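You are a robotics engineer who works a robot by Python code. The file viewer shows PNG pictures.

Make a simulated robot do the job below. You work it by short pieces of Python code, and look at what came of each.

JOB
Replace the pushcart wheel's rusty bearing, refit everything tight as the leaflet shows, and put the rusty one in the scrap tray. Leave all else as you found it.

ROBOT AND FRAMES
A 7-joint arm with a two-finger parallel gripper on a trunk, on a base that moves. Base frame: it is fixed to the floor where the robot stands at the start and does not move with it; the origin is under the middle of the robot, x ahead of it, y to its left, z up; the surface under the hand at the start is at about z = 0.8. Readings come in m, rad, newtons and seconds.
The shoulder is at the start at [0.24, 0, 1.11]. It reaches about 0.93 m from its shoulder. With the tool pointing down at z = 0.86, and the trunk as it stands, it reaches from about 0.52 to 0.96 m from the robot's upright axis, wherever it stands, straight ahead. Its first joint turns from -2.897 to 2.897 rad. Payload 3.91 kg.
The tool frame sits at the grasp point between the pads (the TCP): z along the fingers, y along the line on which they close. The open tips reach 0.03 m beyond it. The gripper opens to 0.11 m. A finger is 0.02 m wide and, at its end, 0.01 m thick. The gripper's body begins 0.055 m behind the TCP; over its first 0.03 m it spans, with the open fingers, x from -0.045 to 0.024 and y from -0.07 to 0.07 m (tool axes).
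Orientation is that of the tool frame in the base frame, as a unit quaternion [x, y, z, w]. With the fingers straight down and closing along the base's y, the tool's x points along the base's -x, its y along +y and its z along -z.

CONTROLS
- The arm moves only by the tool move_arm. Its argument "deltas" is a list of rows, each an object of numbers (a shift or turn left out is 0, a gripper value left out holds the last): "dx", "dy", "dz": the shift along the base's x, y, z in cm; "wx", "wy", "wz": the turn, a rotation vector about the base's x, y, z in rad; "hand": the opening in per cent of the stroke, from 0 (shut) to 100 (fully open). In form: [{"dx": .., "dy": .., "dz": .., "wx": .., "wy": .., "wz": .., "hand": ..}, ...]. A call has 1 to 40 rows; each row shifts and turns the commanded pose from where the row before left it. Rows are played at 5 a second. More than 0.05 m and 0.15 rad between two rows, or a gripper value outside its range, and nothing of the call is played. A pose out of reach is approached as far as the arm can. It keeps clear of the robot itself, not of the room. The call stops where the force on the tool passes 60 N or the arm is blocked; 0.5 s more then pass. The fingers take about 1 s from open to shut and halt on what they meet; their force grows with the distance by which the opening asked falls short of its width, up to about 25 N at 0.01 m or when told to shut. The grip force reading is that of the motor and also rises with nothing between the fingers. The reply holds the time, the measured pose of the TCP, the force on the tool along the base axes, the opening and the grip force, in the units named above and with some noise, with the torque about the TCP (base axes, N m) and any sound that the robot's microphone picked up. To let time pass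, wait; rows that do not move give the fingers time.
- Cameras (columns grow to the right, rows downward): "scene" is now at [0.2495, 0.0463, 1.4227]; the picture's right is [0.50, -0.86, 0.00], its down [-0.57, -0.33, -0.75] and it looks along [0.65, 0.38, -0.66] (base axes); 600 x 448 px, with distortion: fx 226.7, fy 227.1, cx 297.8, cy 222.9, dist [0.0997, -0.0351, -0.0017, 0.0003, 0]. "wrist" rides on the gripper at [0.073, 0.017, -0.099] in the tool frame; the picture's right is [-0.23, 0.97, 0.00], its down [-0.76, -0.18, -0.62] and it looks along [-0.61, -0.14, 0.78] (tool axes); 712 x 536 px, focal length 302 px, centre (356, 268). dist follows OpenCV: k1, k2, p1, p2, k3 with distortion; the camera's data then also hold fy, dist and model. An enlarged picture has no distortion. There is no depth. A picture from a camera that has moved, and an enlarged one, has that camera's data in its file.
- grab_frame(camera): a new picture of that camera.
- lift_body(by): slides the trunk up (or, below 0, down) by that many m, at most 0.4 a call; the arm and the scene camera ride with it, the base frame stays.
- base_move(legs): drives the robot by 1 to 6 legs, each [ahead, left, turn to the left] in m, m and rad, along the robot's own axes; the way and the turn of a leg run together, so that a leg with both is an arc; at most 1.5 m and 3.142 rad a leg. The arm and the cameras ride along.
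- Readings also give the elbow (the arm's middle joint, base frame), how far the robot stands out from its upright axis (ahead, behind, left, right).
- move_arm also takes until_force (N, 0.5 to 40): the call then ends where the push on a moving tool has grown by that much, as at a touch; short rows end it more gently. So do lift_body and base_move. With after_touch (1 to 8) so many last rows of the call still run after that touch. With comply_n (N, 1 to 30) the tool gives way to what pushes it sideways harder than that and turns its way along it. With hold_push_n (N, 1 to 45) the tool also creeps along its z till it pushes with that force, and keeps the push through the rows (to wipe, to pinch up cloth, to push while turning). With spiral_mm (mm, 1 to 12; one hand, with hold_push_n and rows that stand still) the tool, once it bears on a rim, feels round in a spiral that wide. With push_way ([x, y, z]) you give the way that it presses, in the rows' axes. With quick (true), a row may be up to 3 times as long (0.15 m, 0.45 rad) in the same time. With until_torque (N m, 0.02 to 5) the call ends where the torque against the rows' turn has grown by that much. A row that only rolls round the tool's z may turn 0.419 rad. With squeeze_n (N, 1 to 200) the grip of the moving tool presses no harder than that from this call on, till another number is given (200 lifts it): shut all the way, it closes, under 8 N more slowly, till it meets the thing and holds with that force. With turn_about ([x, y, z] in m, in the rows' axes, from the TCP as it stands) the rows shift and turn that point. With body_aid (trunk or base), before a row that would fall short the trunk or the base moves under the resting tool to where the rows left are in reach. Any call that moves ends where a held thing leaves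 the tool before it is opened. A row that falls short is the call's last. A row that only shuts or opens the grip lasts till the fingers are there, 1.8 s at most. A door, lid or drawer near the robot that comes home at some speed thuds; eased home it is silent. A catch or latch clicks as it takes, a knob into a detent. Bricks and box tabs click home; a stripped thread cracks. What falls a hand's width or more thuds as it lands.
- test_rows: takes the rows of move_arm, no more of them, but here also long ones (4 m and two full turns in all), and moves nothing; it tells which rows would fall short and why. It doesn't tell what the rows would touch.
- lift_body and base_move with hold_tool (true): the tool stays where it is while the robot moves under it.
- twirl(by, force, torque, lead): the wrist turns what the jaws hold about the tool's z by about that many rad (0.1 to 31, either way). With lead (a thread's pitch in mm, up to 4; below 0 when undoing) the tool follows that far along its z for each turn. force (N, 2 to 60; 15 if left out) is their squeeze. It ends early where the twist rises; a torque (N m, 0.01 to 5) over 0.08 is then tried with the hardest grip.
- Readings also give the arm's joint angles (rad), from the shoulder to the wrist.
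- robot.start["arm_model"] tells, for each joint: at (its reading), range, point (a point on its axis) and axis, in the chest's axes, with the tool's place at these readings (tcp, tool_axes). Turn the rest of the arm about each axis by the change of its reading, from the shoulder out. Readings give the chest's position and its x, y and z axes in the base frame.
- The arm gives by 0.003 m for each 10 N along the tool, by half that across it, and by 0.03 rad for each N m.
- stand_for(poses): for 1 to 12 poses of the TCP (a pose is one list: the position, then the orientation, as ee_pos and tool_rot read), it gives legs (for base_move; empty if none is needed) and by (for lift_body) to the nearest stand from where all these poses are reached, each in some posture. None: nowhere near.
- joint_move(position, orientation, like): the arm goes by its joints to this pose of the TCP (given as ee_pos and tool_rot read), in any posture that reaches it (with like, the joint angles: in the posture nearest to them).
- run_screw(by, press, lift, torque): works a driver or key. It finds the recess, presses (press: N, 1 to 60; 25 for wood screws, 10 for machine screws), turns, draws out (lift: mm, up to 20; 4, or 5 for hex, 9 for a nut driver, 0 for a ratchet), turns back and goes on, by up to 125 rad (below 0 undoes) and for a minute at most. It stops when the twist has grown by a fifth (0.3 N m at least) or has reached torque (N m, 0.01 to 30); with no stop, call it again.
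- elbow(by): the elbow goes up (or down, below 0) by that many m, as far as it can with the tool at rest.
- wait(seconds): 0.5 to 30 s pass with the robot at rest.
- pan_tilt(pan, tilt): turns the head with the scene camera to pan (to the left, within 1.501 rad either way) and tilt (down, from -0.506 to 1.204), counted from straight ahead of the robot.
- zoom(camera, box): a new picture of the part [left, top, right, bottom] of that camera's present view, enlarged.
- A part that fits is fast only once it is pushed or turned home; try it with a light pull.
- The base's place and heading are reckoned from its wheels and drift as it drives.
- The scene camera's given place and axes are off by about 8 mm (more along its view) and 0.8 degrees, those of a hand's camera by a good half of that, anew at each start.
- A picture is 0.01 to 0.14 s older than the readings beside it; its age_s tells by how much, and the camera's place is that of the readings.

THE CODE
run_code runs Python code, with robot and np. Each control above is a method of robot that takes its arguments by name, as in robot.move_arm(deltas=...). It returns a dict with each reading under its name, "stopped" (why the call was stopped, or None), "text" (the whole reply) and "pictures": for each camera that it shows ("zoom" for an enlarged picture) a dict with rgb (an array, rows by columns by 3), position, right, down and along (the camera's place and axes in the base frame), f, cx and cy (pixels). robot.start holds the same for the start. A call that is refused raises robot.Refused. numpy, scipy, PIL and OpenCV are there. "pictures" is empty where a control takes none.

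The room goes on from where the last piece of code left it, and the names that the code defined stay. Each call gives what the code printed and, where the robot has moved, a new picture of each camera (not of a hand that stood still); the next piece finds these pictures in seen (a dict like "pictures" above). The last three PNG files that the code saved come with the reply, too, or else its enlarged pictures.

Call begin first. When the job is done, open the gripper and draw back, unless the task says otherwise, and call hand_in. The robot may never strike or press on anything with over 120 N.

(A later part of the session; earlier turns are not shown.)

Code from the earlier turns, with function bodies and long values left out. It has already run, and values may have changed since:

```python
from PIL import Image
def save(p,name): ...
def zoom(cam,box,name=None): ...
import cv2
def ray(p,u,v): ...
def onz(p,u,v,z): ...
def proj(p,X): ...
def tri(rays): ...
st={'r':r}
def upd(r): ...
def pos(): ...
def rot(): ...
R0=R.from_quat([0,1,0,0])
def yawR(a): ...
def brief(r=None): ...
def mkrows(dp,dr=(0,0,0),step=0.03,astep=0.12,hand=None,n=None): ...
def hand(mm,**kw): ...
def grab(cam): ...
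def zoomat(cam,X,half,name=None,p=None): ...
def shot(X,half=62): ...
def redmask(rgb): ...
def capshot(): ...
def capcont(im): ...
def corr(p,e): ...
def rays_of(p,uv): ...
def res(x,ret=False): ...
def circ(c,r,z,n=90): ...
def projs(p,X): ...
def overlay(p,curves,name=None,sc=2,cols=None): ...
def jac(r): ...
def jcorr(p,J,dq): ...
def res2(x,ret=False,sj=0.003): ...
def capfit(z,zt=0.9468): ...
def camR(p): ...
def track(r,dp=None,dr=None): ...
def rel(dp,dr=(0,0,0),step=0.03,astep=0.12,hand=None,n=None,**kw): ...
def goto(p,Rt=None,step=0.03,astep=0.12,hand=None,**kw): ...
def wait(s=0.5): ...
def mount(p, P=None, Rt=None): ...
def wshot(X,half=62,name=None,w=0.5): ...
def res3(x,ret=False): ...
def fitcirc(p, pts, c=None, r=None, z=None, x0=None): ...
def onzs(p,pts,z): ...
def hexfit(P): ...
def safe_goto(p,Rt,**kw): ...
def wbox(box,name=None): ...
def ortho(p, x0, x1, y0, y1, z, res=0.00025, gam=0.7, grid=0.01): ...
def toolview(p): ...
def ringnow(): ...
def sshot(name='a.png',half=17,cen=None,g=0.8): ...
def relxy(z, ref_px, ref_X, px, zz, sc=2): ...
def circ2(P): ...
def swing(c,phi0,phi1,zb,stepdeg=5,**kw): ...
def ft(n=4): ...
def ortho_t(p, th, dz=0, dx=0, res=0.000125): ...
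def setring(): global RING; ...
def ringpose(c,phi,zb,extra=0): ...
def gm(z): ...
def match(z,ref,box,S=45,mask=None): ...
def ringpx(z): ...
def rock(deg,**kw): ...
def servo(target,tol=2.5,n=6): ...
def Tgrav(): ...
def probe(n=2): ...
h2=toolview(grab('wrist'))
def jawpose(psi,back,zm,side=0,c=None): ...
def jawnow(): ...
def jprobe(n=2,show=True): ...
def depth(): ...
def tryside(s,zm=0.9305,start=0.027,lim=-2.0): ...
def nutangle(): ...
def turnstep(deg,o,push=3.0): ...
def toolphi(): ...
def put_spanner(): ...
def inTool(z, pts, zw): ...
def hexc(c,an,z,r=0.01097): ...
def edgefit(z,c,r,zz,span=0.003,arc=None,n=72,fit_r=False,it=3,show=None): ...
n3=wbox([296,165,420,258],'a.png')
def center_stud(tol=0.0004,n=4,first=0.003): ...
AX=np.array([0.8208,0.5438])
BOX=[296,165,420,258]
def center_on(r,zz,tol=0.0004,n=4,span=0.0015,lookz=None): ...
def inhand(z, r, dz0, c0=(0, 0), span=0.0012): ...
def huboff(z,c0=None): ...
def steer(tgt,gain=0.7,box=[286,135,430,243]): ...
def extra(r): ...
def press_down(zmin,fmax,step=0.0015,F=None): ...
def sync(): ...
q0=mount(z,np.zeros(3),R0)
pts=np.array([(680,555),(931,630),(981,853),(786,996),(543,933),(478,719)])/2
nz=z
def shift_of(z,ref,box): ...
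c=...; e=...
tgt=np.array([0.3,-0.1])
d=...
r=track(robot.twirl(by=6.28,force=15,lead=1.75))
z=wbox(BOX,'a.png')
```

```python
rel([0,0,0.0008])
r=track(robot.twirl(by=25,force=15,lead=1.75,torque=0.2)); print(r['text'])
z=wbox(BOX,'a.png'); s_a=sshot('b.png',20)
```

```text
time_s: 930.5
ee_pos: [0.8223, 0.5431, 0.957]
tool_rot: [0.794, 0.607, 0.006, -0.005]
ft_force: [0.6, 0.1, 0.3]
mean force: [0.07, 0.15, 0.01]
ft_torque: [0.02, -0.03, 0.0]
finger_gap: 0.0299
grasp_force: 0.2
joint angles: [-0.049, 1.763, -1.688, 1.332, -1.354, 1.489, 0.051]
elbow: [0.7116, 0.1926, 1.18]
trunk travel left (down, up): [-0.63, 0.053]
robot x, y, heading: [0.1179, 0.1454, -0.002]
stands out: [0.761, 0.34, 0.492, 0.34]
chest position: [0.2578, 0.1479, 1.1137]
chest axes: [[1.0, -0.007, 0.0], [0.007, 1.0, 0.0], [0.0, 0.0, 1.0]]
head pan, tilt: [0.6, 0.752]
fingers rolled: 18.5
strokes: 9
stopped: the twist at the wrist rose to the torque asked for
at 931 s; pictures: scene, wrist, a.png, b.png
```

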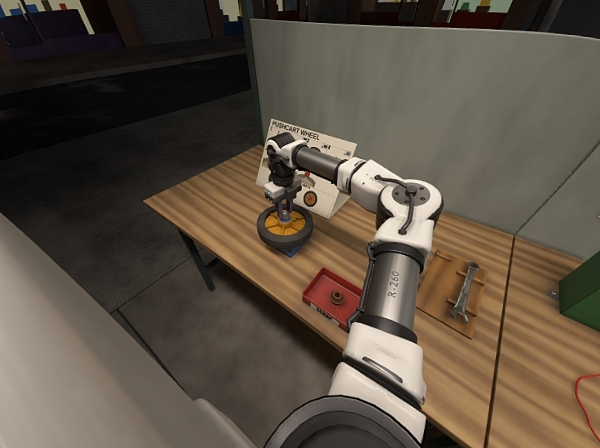

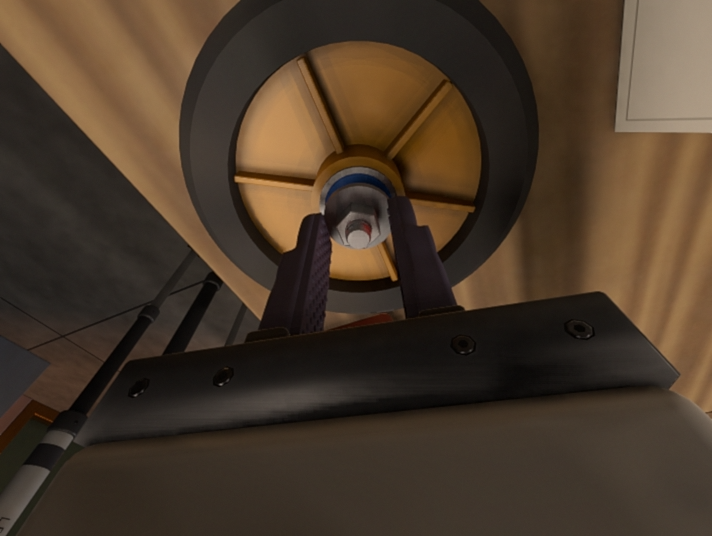

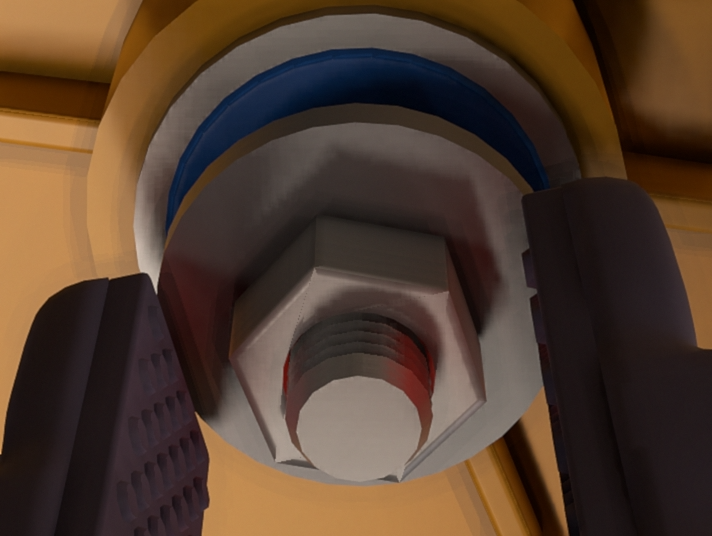

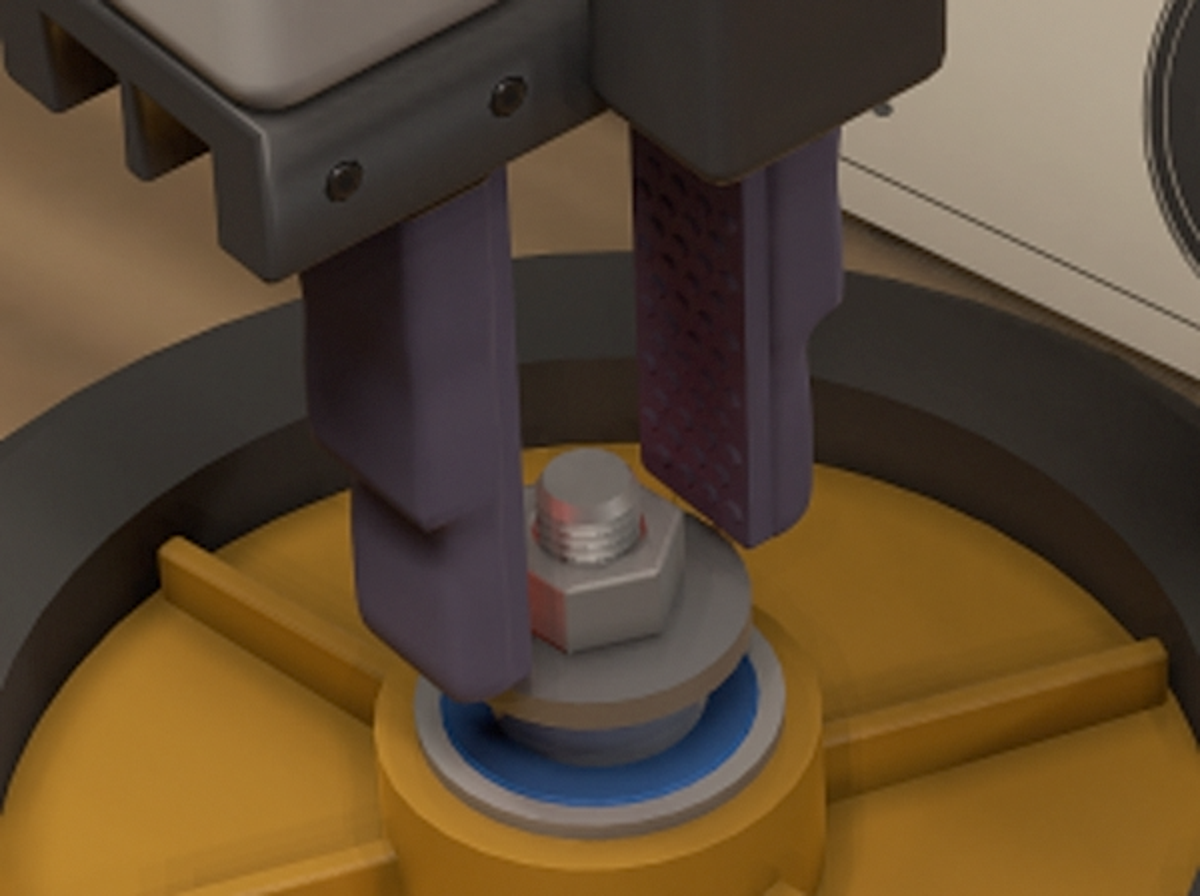

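```python
sync(); rel([0,0,0.028],step=0.008); goto([0.8218,0.5432,0.985],R0); hand(40)
n4=wshot([*AX,0.93],60,'a.png'); brief()
goto([*AX,1.02],R0); safe_goto([0.93,-0.015,1.0],yawR(np.radians(-5))); safe_goto([0.953,-0.019,0.87],yawR(np.radians(-5)))
r=rel([0,0,-0.0285],step=0.003,until_force=5); brief(); wait(); k0=toolview(grab('wrist'))
Image.fromarray(np.vstack([ortho(p,-0.07,0.10,-0.02,0.02,-0.0155,0.000125) for p in (h2,k0)])).save('b.png')
```

```text
pos [0.8221 0.5441 0.9847] rv [0.    0.002 0.006] F [0.3, -0.1, 0.3] T [0.04, 0.01, 0.01] gap 0.04 grip 0.2 stop None
pos [ 0.9543 -0.0193  0.8426] rv [-0.002  0.    -0.086] F [0.2, -0.5, -0.2] T [-0.01, -0.02, -0.04] gap 0.04 grip 0.0 stop None
at 946 s; pictures: scene, wrist, a.png, b.png
```

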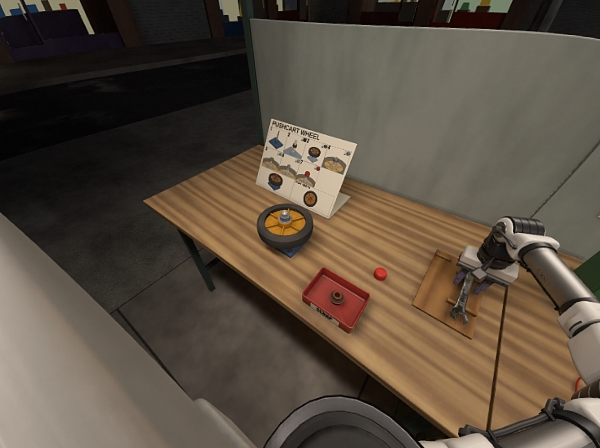

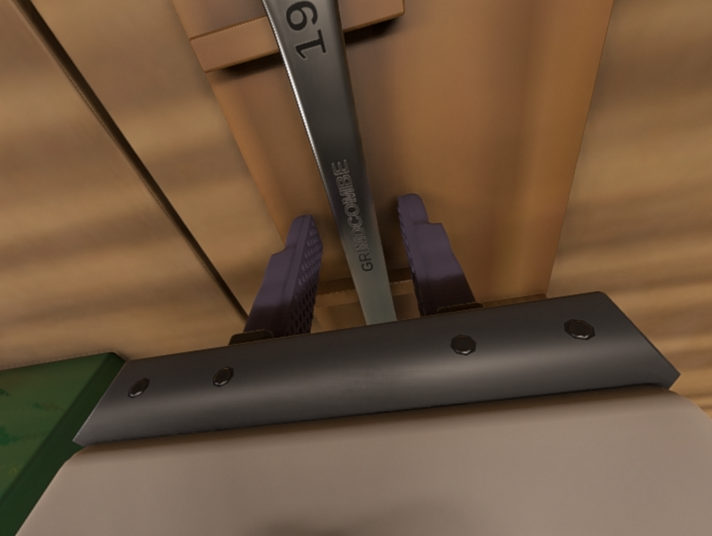

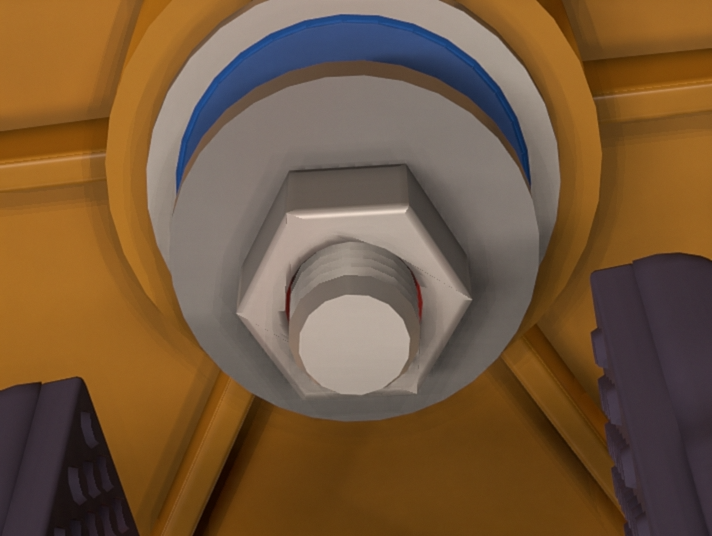

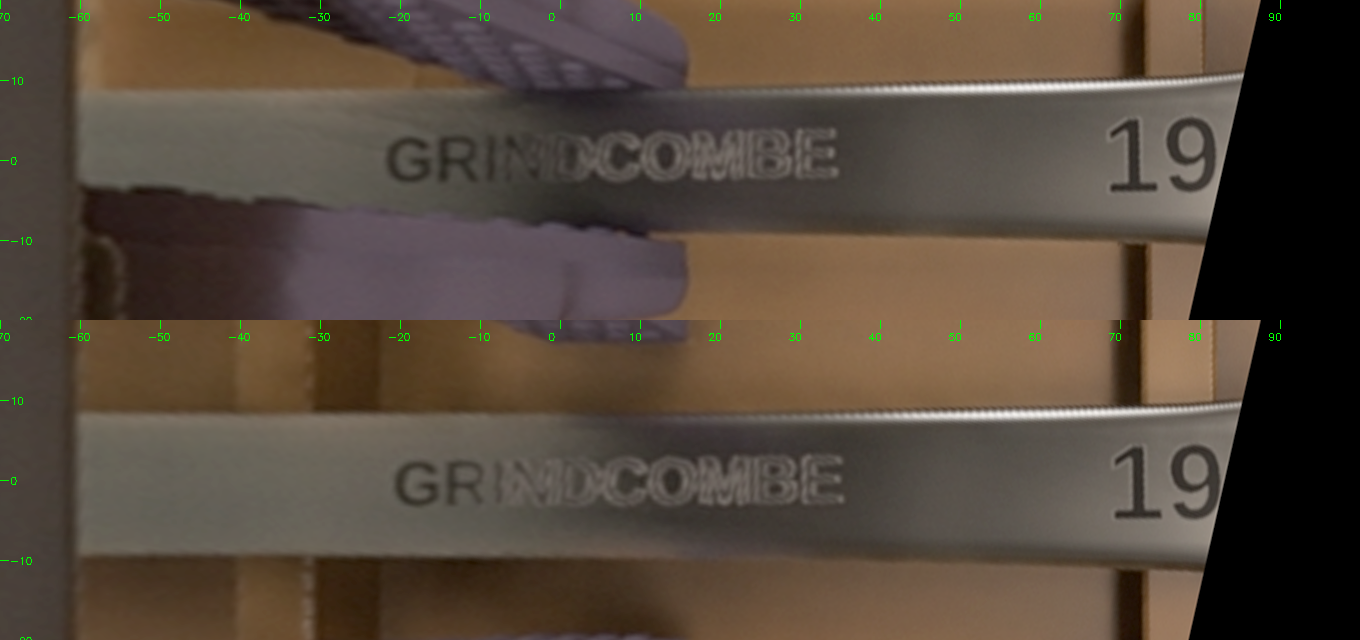

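```python
c,rr,an=hexfit(onzs(n4,[(286,212),(409,206),(471,298),(418,393),(305,396),(237,313)],.936));print(c,rr,an)
rel([-0.0005,0.0003,-0.0005]); hand(0,squeeze_n=200); wait(0.8); brief(); spP2=st['p'].copy()
rel([0,0,0.03],step=0.005); wait(); k1=toolview(grab('wrist'))
Image.fromarray(np.vstack([ortho(p,-0.07,0.10,-0.02,0.02,-0.0155,0.000125) for p in (h2,k1)])).save('b.png')
AX=np.array([0.8213,0.5448])
psi=an+120; u=np.array([np.cos(np.radians(psi)),np.sin(np.radians(psi)),0]); lft=np.array([-u[1],u[0],0])
goto([0.95,-0.02,1.02],st['R']); safe_goto([0.88,0.25,1.02],yawR(np.radians(-50)))
safe_goto(*jawpose(psi,0.029,0.99,0.002)); goto(*jawpose(psi,0.029,0.934,0.002),step=0.01); wait(); brief()
s_a=sshot('a.png',20)
```

```text
[0.821  0.5431] 0.010696758254620624 21.199140013719028
pos [ 0.9533 -0.0199  0.8408] rv [-0.002  0.    -0.086] F [0.2, 0.4, -0.3] T [0.0, -0.13, 0.02] gap 0.0184 grip 24.8 stop None
pos [0.9152 0.4298 0.952 ] rv [-0.0021  0.0042 -0.9497] F [-0.1, -0.4, -2.4] T [-0.06, -0.03, 0.04] gap 0.0184 grip 24.8 stop None
at 958 s; pictures: scene, wrist, b.png, a.png
```

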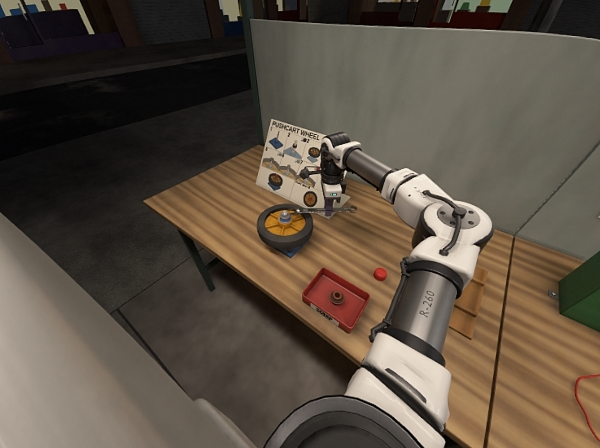

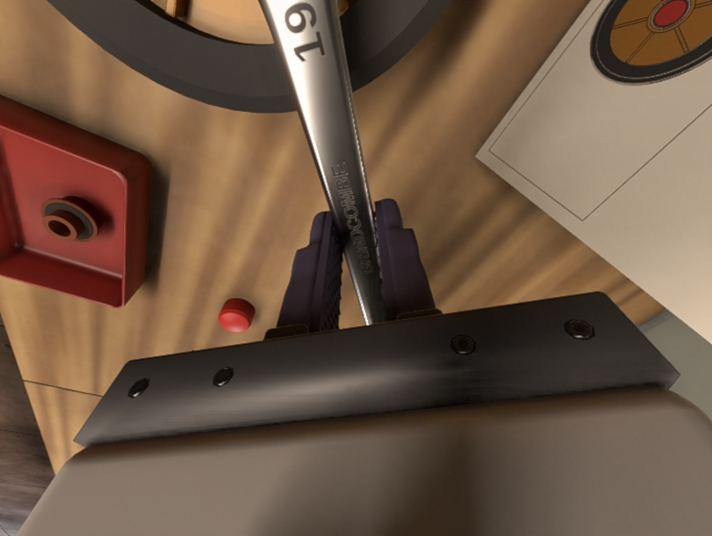

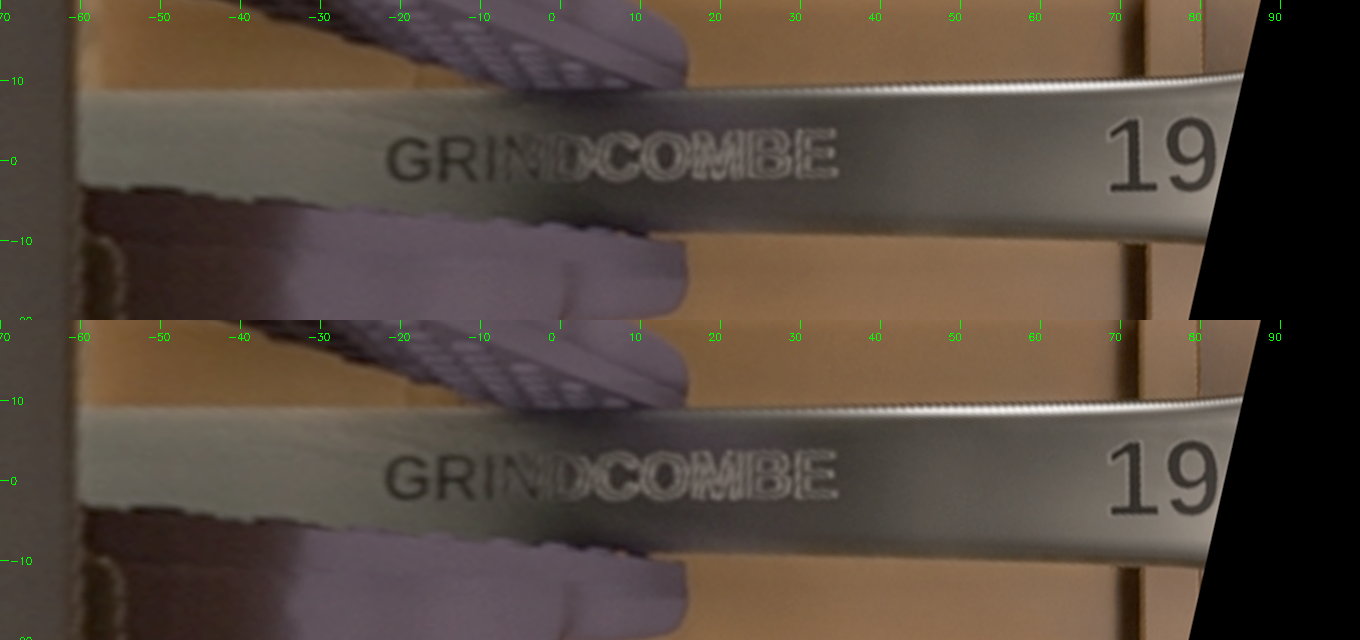

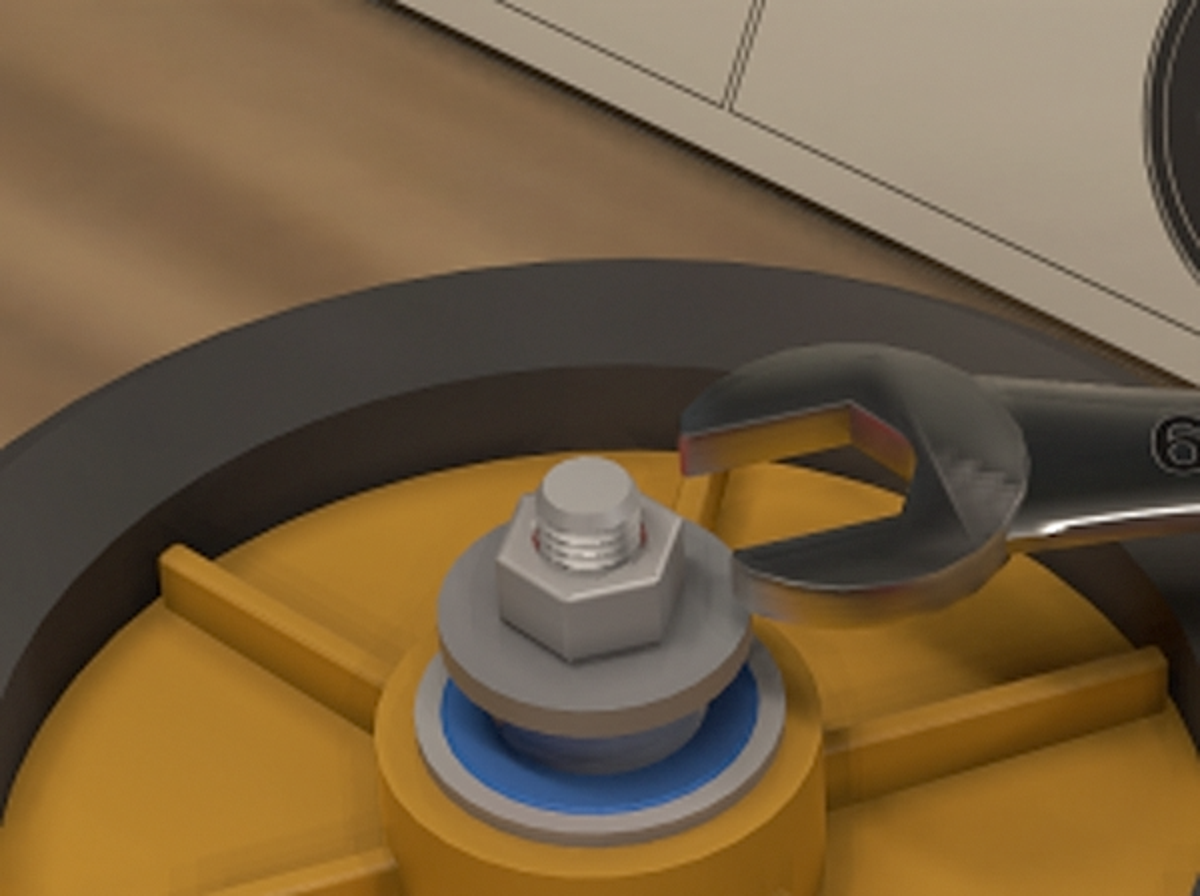

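```python
for k,s in enumerate((0.002,0.0035,0.0005)):
    d=tryside(s,zm=0.9305); sshot('abc'[k]+'.png',20)
    if d<15: break
```

```text
side 0.002 back 1.0 [820.8 542.6 930.5] Falong -3.9 Fside -1.1 Fz 0.2 | jaw up -0.20 Tz -0.15 | nut torque -0.00 gap 18.4
at 986 s; pictures: scene, wrist, a.png
```

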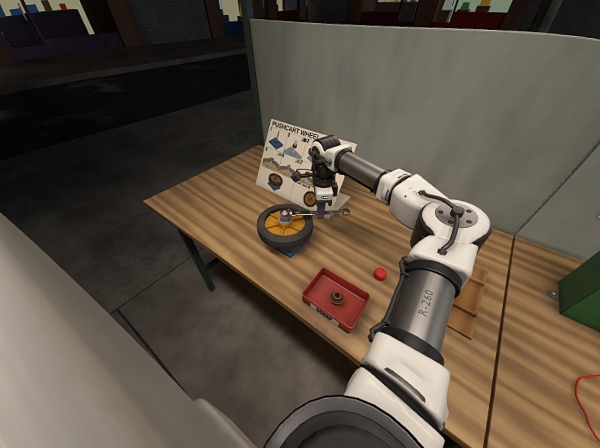

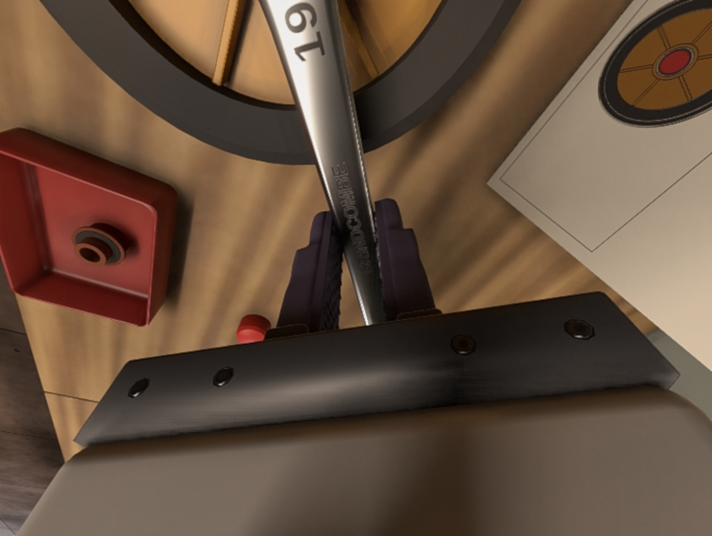

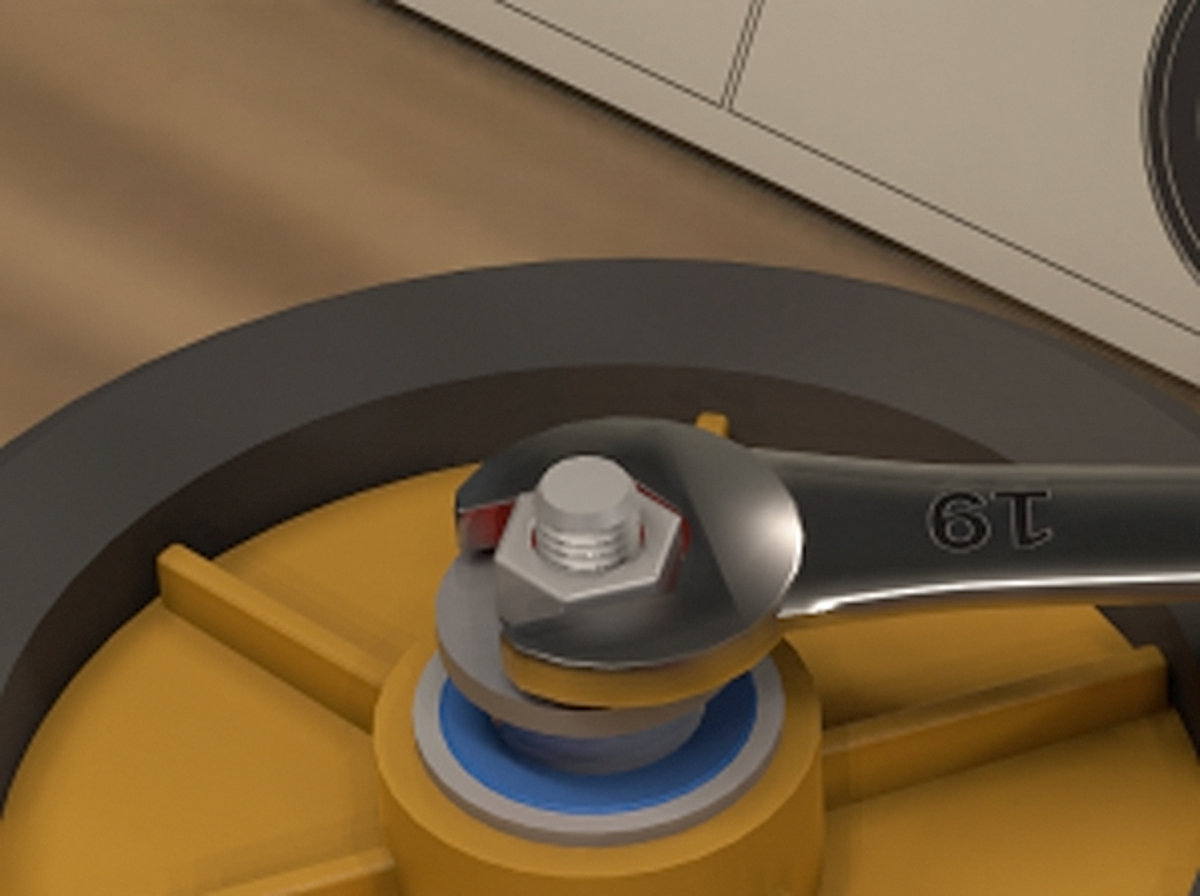

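```python
o=jprobe(1); log2=[]
for i in range(34):
    o=turnstep(-1.5 if o['tq']<0.9 else -1.0,o); log2.append((nutangle(),o['tq']))
    ex=extra(st['r'])
    if ex: print(ex)
    if o['tq']>1.45 or nutangle()<97: break
s_a=sshot('a.png',20)
```

```text
[820.8 542.6 930.5] Falong -3.9 Fside -1.0 Fz 0.5 | jaw up -0.73 Tz -0.11 | nut torque 0.02 gap 18.4
ang 124.3  Frad -3.9 Fside -4.6 Fz 1.0 up -0.5 Tz -0.13 torque 0.43 gap 18.4
ang 123.3  Frad -4.2 Fside -3.4 Fz 0.7 up -0.4 Tz -0.03 torque 0.38 gap 18.4
ang 122.2  Frad -2.9 Fside -3.7 Fz 0.7 up -0.9 Tz 0.07 torque 0.52 gap 18.4
ang 120.7  Frad -1.4 Fside -4.6 Fz 0.8 up -0.2 Tz -0.05 torque 0.50 gap 18.4
ang 119.2  Frad -3.2 Fside -5.0 Fz 1.4 up -0.6 Tz 0.02 torque 0.63 gap 18.4
ang 117.9  Frad -2.5 Fside -5.4 Fz 1.4 up -0.1 Tz 0.01 torque 0.67 gap 18.4
ang 116.9  Frad -1.7 Fside -5.7 Fz 1.4 up -1.0 Tz 0.10 torque 0.79 gap 18.4
ang 114.9  Frad -2.1 Fside -6.8 Fz 1.0 up -0.7 Tz -0.03 torque 0.79 gap 18.4
ang 113.5  Frad -3.4 Fside -6.2 Fz 1.6 up -1.2 Tz 0.07 torque 0.82 gap 18.4
ang 112.1  Frad -3.0 Fside -7.9 Fz 3.0 up 0.3 Tz 0.02 torque 0.97 gap 18.4
ang 110.9  Frad -1.9 Fside -7.9 Fz 2.2 up 0.1 Tz 0.00 torque 0.96 gap 18.4
ang 110.5  Frad -2.0 Fside -8.2 Fz 1.7 up -0.5 Tz 0.06 torque 1.04 gap 18.4
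ang 109.2  Frad -3.1 Fside -7.9 Fz 1.9 up -0.0 Tz 0.10 torque 1.05 gap 18.4
ang 108.2  Frad -4.2 Fside -8.9 Fz 2.5 up -0.2 Tz 0.05 torque 1.15 gap 18.4
ang 107.1  Frad -3.1 Fside -9.2 Fz 1.8 up 0.5 Tz 0.10 torque 1.24 gap 18.4
ang 106.7  Frad -2.6 Fside -9.8 Fz 2.6 up 1.0 Tz 0.05 torque 1.27 gap 18.4
ang 105.2  Frad -4.1 Fside -9.2 Fz 0.2 up -0.8 Tz 0.00 torque 1.15 gap 18.4
ang 104.7  Frad -3.6 Fside -9.9 Fz 0.1 up -1.0 Tz 0.03 torque 1.27 gap 18.4
ang 104.0  Frad -3.4 Fside -9.6 Fz 1.7 up 0.9 Tz 0.05 torque 1.24 gap 18.4
ang 102.8  Frad -2.5 Fside -10.8 Fz -0.1 up -0.9 Tz -0.08 torque 1.26 gap 18.4
ang 101.8  Frad -1.8 Fside -11.7 Fz -0.6 up -0.4 Tz 0.17 torque 1.63 gap 18.4
at 1008 s; pictures: scene, wrist, a.png
```

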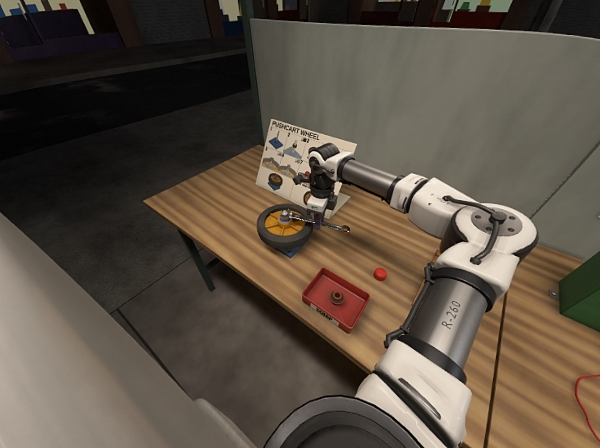

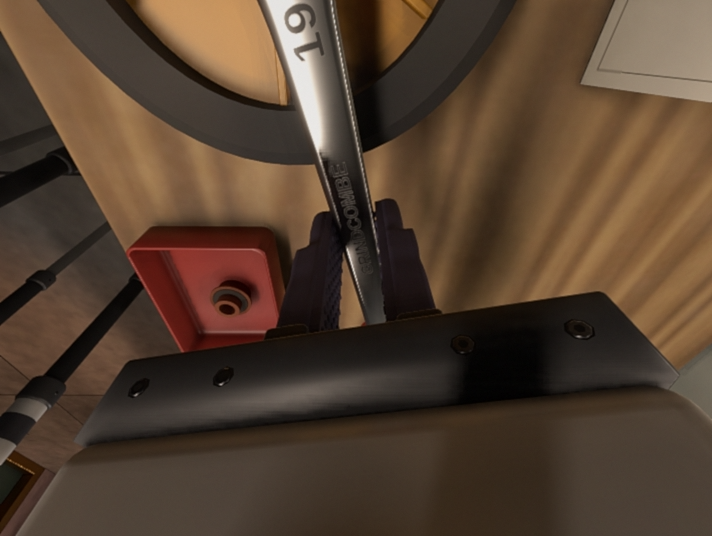

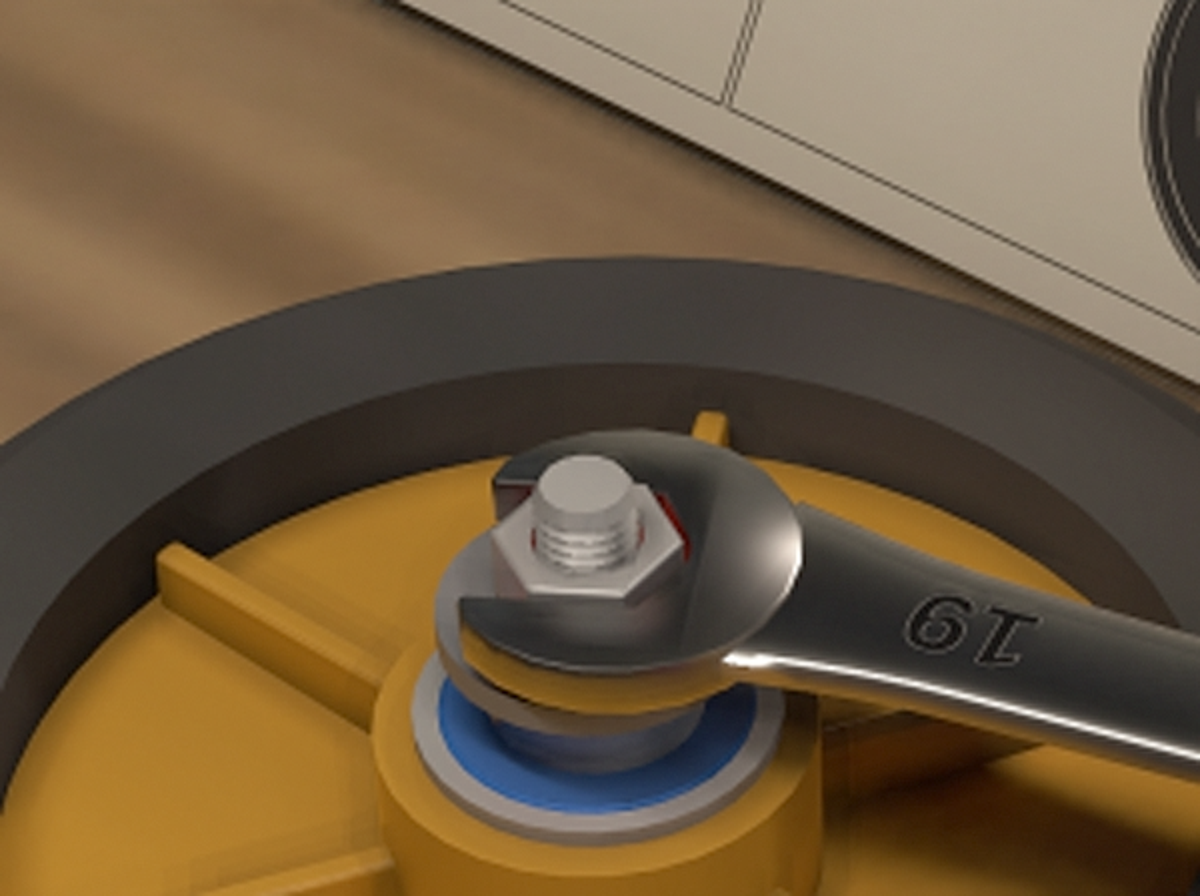

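```python
s_b=s_a
o=jprobe(2)
for i in range(3):
    o=turnstep(-0.5,o)
    ex=extra(st['r'])
    if ex: print(ex)
    if o['tq']>1.8: break
o=jprobe(2)
s_a=sshot(None,20)
Image.fromarray(np.hstack([cv2.resize(z['rgb'][200:380,200:420],None,fx=3,fy=3,interpolation=cv2.INTER_CUBIC) for z in (s_b,s_a)])).save('a.png')
```

```text
[821.6 539.8 931.1] Falong -1.3 Fside -12.0 Fz -0.2 | jaw up -0.55 Tz 0.15 | nut torque 1.63 gap 18.4
ang 101.6  Frad -1.6 Fside -13.0 Fz -0.2 up -0.8 Tz 0.21 torque 1.82 gap 18.4
[821.2 540.  931.1] Falong -1.7 Fside -12.9 Fz -0.3 | jaw up -0.46 Tz 0.21 | nut torque 1.82 gap 18.4
at 1011 s; pictures: scene, wrist, a.png
```

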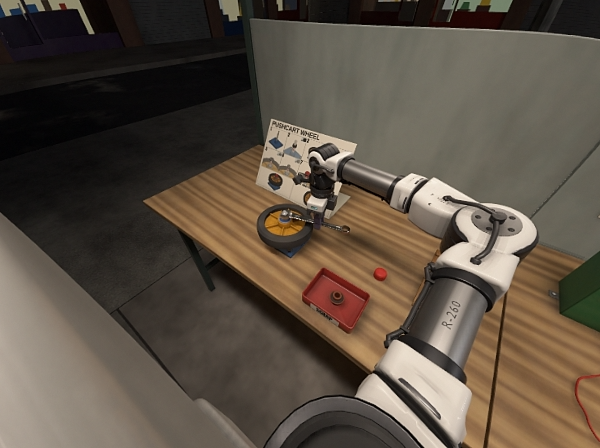

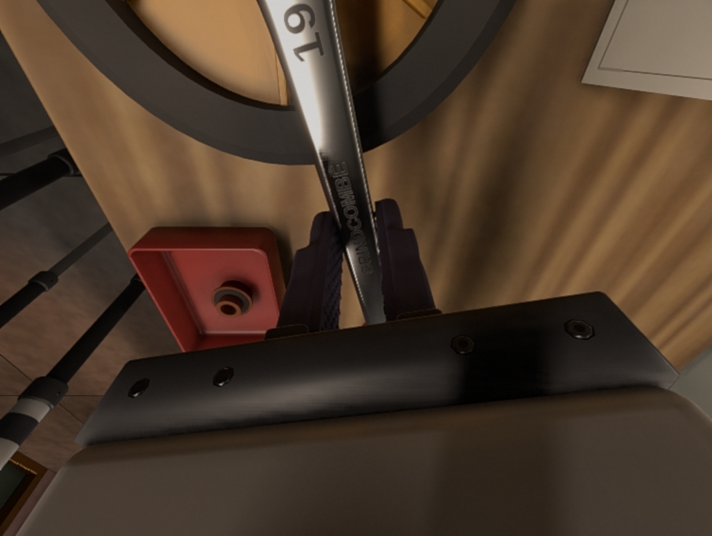

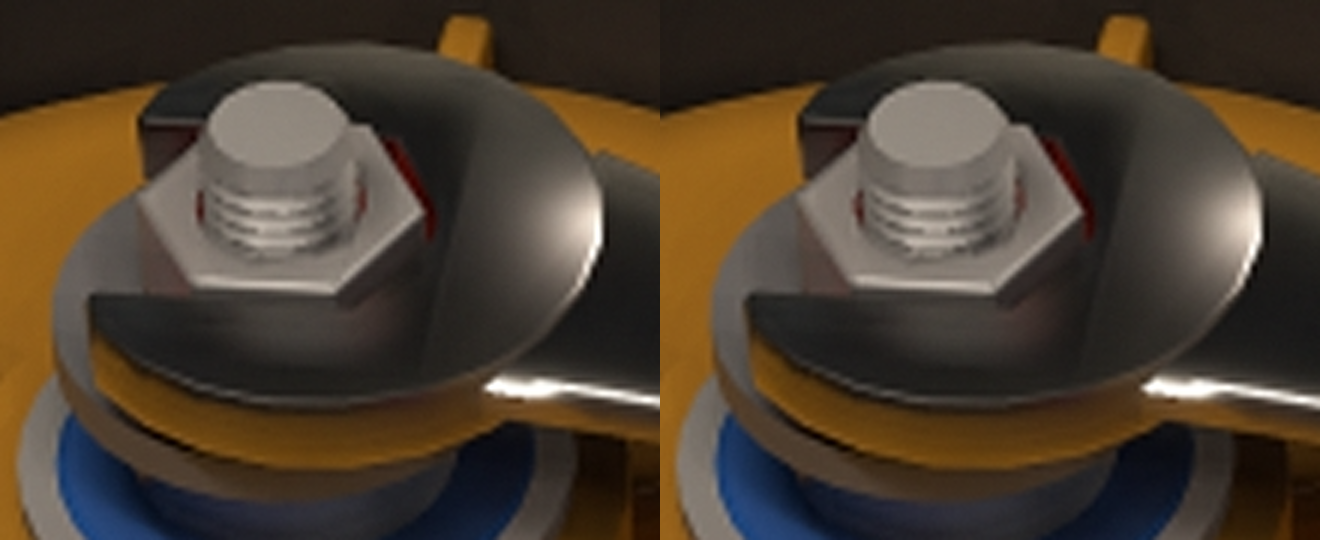

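```python
for i in range(10):
    o=turnstep(0.7 if o['tq']>0.5 else 0.4,o,push=1.0)
    if o['tq']<0.15: break
psi=toolphi()+15.7;print(psi);u=np.array([np.cos(np.radians(psi)),np.sin(np.radians(psi)),0])
for i in range(7):
    r=rel(-u*0.004,step=0.002,until_force=8); o=jprobe(1)
    if r['stopped']: break
s_a=sshot('a.png',20)
```

```text
ang 102.0  Frad 0.1 Fside -10.6 Fz -0.4 up -0.5 Tz 0.04 torque 1.36 gap 18.4
ang 102.7  Frad -1.8 Fside -8.1 Fz -0.4 up -0.7 Tz -0.09 torque 0.92 gap 18.4
ang 102.5  Frad -1.2 Fside -6.2 Fz 1.2 up -0.2 Tz -0.26 torque 0.51 gap 18.4
ang 102.7  Frad -2.5 Fside -3.3 Fz 0.2 up 0.2 Tz -0.30 torque 0.11 gap 18.4
117.79957976687848
[820.6 539.7 930.7] Falong 4.8 Fside -3.3 Fz -0.3 | jaw up -0.08 Tz -0.26 | nut torque 0.14 gap 18.4
STOP stopped in row 2: the force on the tool changed by as much as was asked; the commanded pose now lies on the row's line, as far along as the tool got
[820.8 539.7 931.1] Falong 2.6 Fside -3.3 Fz 0.1 | jaw up 0.50 Tz -0.16 | nut torque 0.25 gap 18.4
at 1018 s; pictures: scene, wrist, a.png
```

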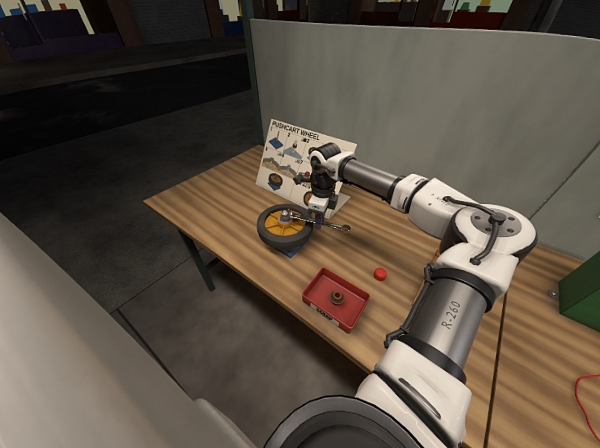

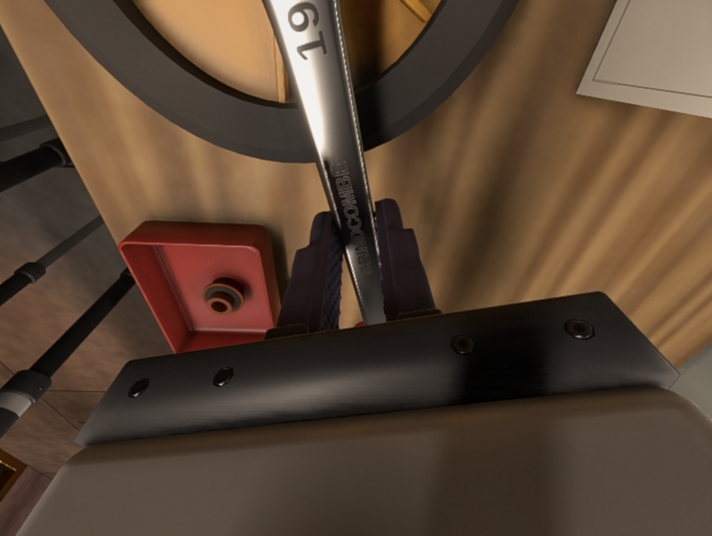

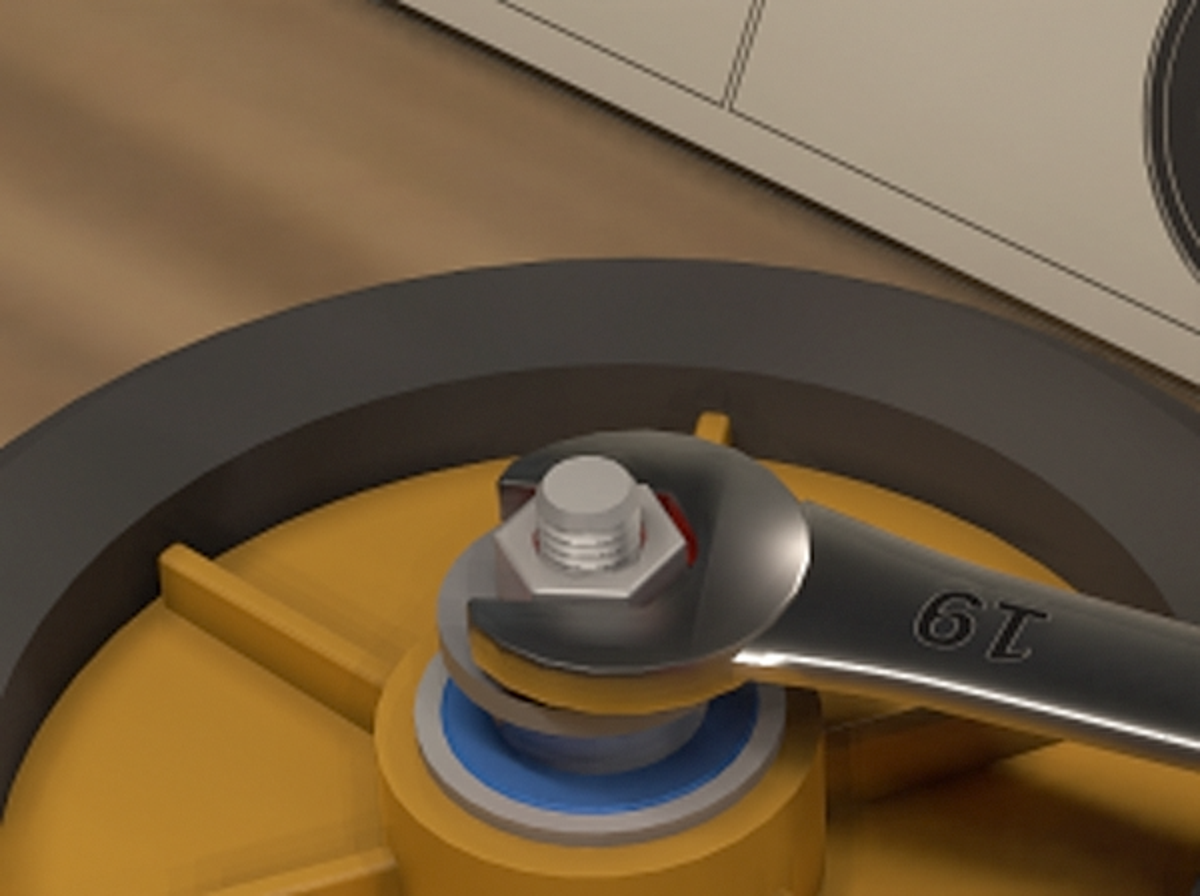

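```python
def relax(o,back=0.0):
    d=jawnow()-st['p'];d[2]=0;d/=np.linalg.norm(d);t=np.array([-d[1],d[0],0])
    dp=t*np.clip(o['side']*0.00017,-0.0007,0.0007)-u*back
    rel(dp,[0,0,np.clip(o['T'][2]*0.022,-0.008,0.008)],step=0.001)
    return jprobe(2)
o=jprobe(2)
for i in range(7):
    if abs(o['side'])<0.6 and abs(o['T'][2])<0.07: break
    o=relax(o)
for i in range(22):
    o=relax(o,0.0015 if o['al']<3.5 else 0)
    if depth()[0]>29: break
s_a=sshot('a.png',20)
```

```text
[820.8 539.7 931.1] Falong 3.3 Fside -3.1 Fz -0.5 | jaw up 0.49 Tz -0.22 | nut torque 0.16 gap 18.4
[821.9 540.  931.1] Falong 3.5 Fside -2.7 Fz -0.4 | jaw up 0.26 Tz -0.08 | nut torque 0.25 gap 18.4
[822.6 540.1 931.1] Falong 2.7 Fside -0.8 Fz 0.7 | jaw up 0.99 Tz -0.04 | nut torque 0.06 gap 18.4
[822.8 540.2 931.1] Falong 3.2 Fside -2.3 Fz 0.0 | jaw up 0.39 Tz -0.11 | nut torque 0.17 gap 18.4
[823.5 540.3 931.1] Falong 3.9 Fside -2.6 Fz 0.1 | jaw up 0.72 Tz -0.10 | nut torque 0.23 gap 18.4
[824.1 540.5 931.1] Falong 2.4 Fside 0.0 Fz -0.8 | jaw up -0.00 Tz 0.11 | nut torque 0.11 gap 18.4
[823.9 540.4 931.1] Falong 2.4 Fside -0.0 Fz -0.2 | jaw up -0.08 Tz -0.00 | nut torque 0.00 gap 18.4
[824.6 539.1 931.1] Falong 0.2 Fside 0.9 Fz 0.1 | jaw up 0.35 Tz 0.14 | nut torque 0.03 gap 18.4
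[824.8 537.6 931.1] Falong 0.2 Fside 0.4 Fz -0.1 | jaw up 0.21 Tz 0.06 | nut torque 0.01 gap 18.4
[825.3 536.3 931.1] Falong 2.8 Fside -0.7 Fz -0.7 | jaw up -0.15 Tz -0.03 | nut torque 0.07 gap 18.4
[826.1 535.  931.1] Falong 2.8 Fside -0.3 Fz -0.9 | jaw up 0.11 Tz -0.04 | nut torque 0.01 gap 18.4
[827.  533.7 931.1] Falong 0.0 Fside 0.4 Fz -0.4 | jaw up -0.13 Tz 0.00 | nut torque -0.05 gap 18.4
[827.6 532.3 931.1] Falong -0.3 Fside 0.4 Fz -0.0 | jaw up 0.00 Tz 0.06 | nut torque 0.00 gap 18.4
[828.1 531.  931.1] Falong -0.2 Fside 0.4 Fz 0.2 | jaw up -0.05 Tz 0.06 | nut torque 0.01 gap 18.4
[828.6 529.6 931.1] Falong -0.4 Fside 0.4 Fz 0.1 | jaw up -0.28 Tz 0.07 | nut torque 0.01 gap 18.4
[829.1 528.2 931.1] Falong 0.5 Fside -1.2 Fz 0.1 | jaw up 0.22 Tz -0.15 | nut torque 0.02 gap 18.4
[830.3 527.  931.1] Falong -0.2 Fside -0.1 Fz -0.1 | jaw up -0.10 Tz -0.01 | nut torque -0.00 gap 18.4
[831.1 525.7 931.1] Falong -0.0 Fside 0.2 Fz 0.1 | jaw up -0.23 Tz -0.01 | nut torque -0.04 gap 18.4
[831.7 524.4 931.1] Falong -0.3 Fside 0.1 Fz 0.0 | jaw up -0.00 Tz 0.01 | nut torque -0.01 gap 18.4
[832.4 523.  931.1] Falong 0.2 Fside -0.3 Fz -0.0 | jaw up -0.01 Tz 0.02 | nut torque 0.06 gap 18.4
[833.1 521.7 931.1] Falong 0.0 Fside -0.0 Fz 0.0 | jaw up 0.08 Tz 0.03 | nut torque 0.03 gap 18.4
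[833.7 520.4 931.1] Falong -0.1 Fside -0.3 Fz -0.0 | jaw up -0.03 Tz 0.01 | nut torque 0.05 gap 18.4
[834.5 519.  931.1] Falong 0.1 Fside 0.1 Fz -0.2 | jaw up -0.26 Tz 0.01 | nut torque -0.01 gap 18.4
[835.1 517.7 931.1] Falong -0.0 Fside 0.0 Fz -0.2 | jaw up -0.06 Tz -0.01 | nut torque -0.01 gap 18.4
at 1057 s; pictures: scene, wrist, a.png
```

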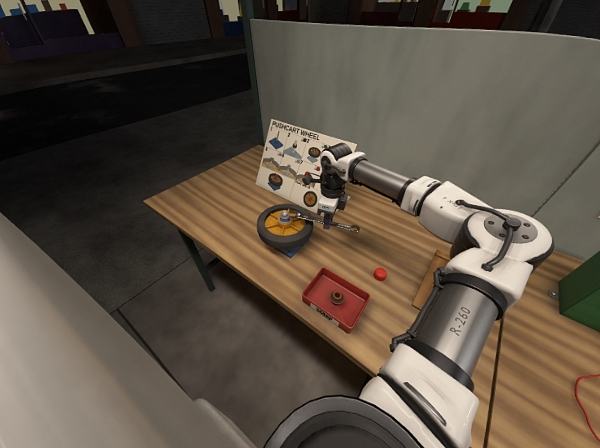

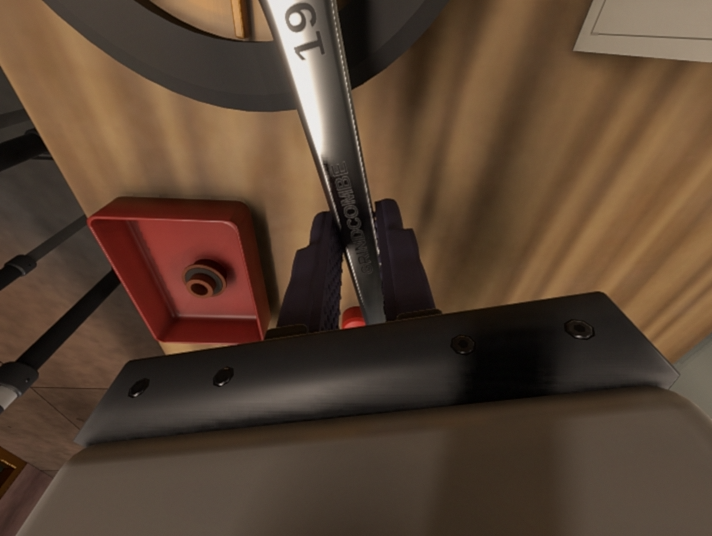

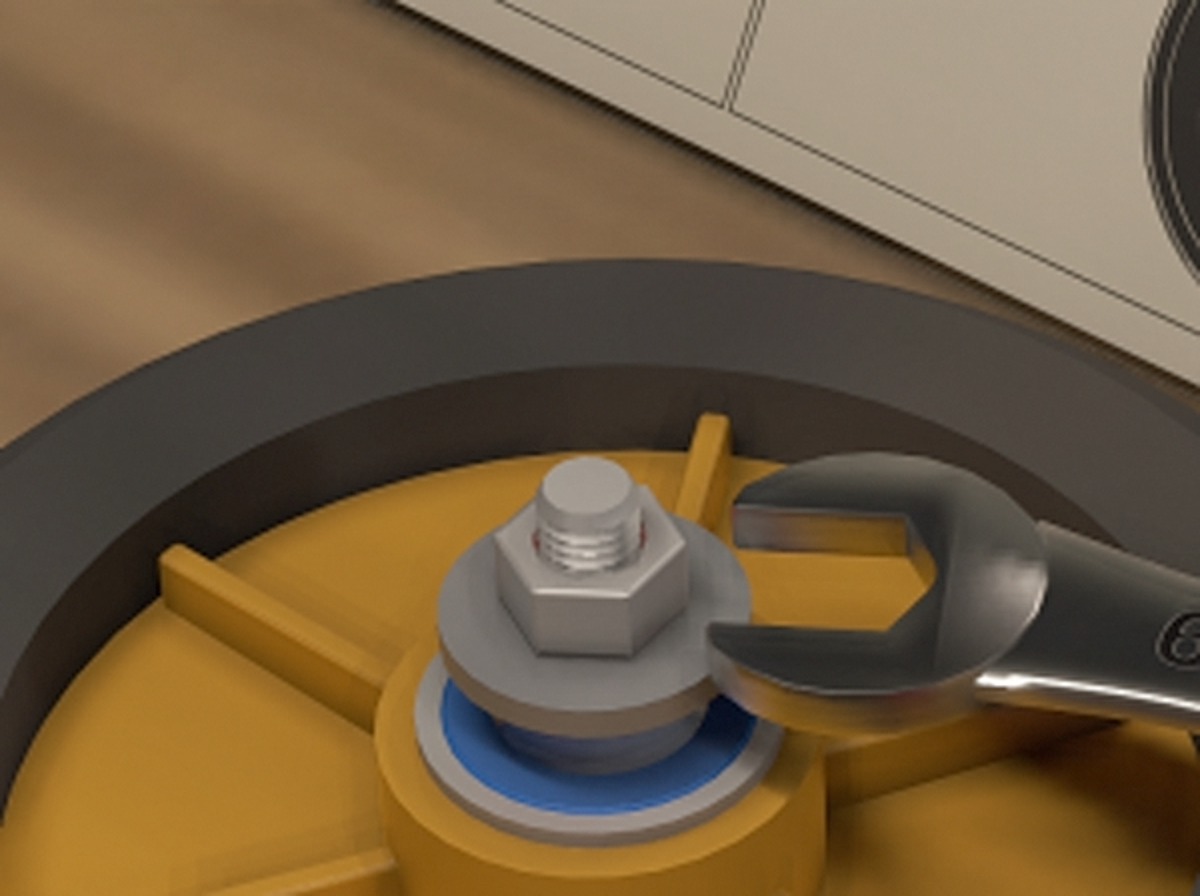

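```python
rel([0,0,0.055],step=0.012); sync()
Rt=yawR(-np.pi/2); P=np.array([*AX,1.0])-Rt.apply([0.03,0.045,0]); safe_goto(P,Rt)
n5=wshot([*AX,0.932],45); overlay(n5,[hexc(AX,-3.6,.936)],'a.png'); brief()
```

```text
pos [0.7768 0.5153 0.9985] rv [-0.0044 -0.0044 -1.5651] F [0.1, -0.2, -1.7] T [-0.04, 0.02, 0.0] gap 0.0184 grip 25.0 stop None
at 1060 s; pictures: scene, wrist, a.png
```

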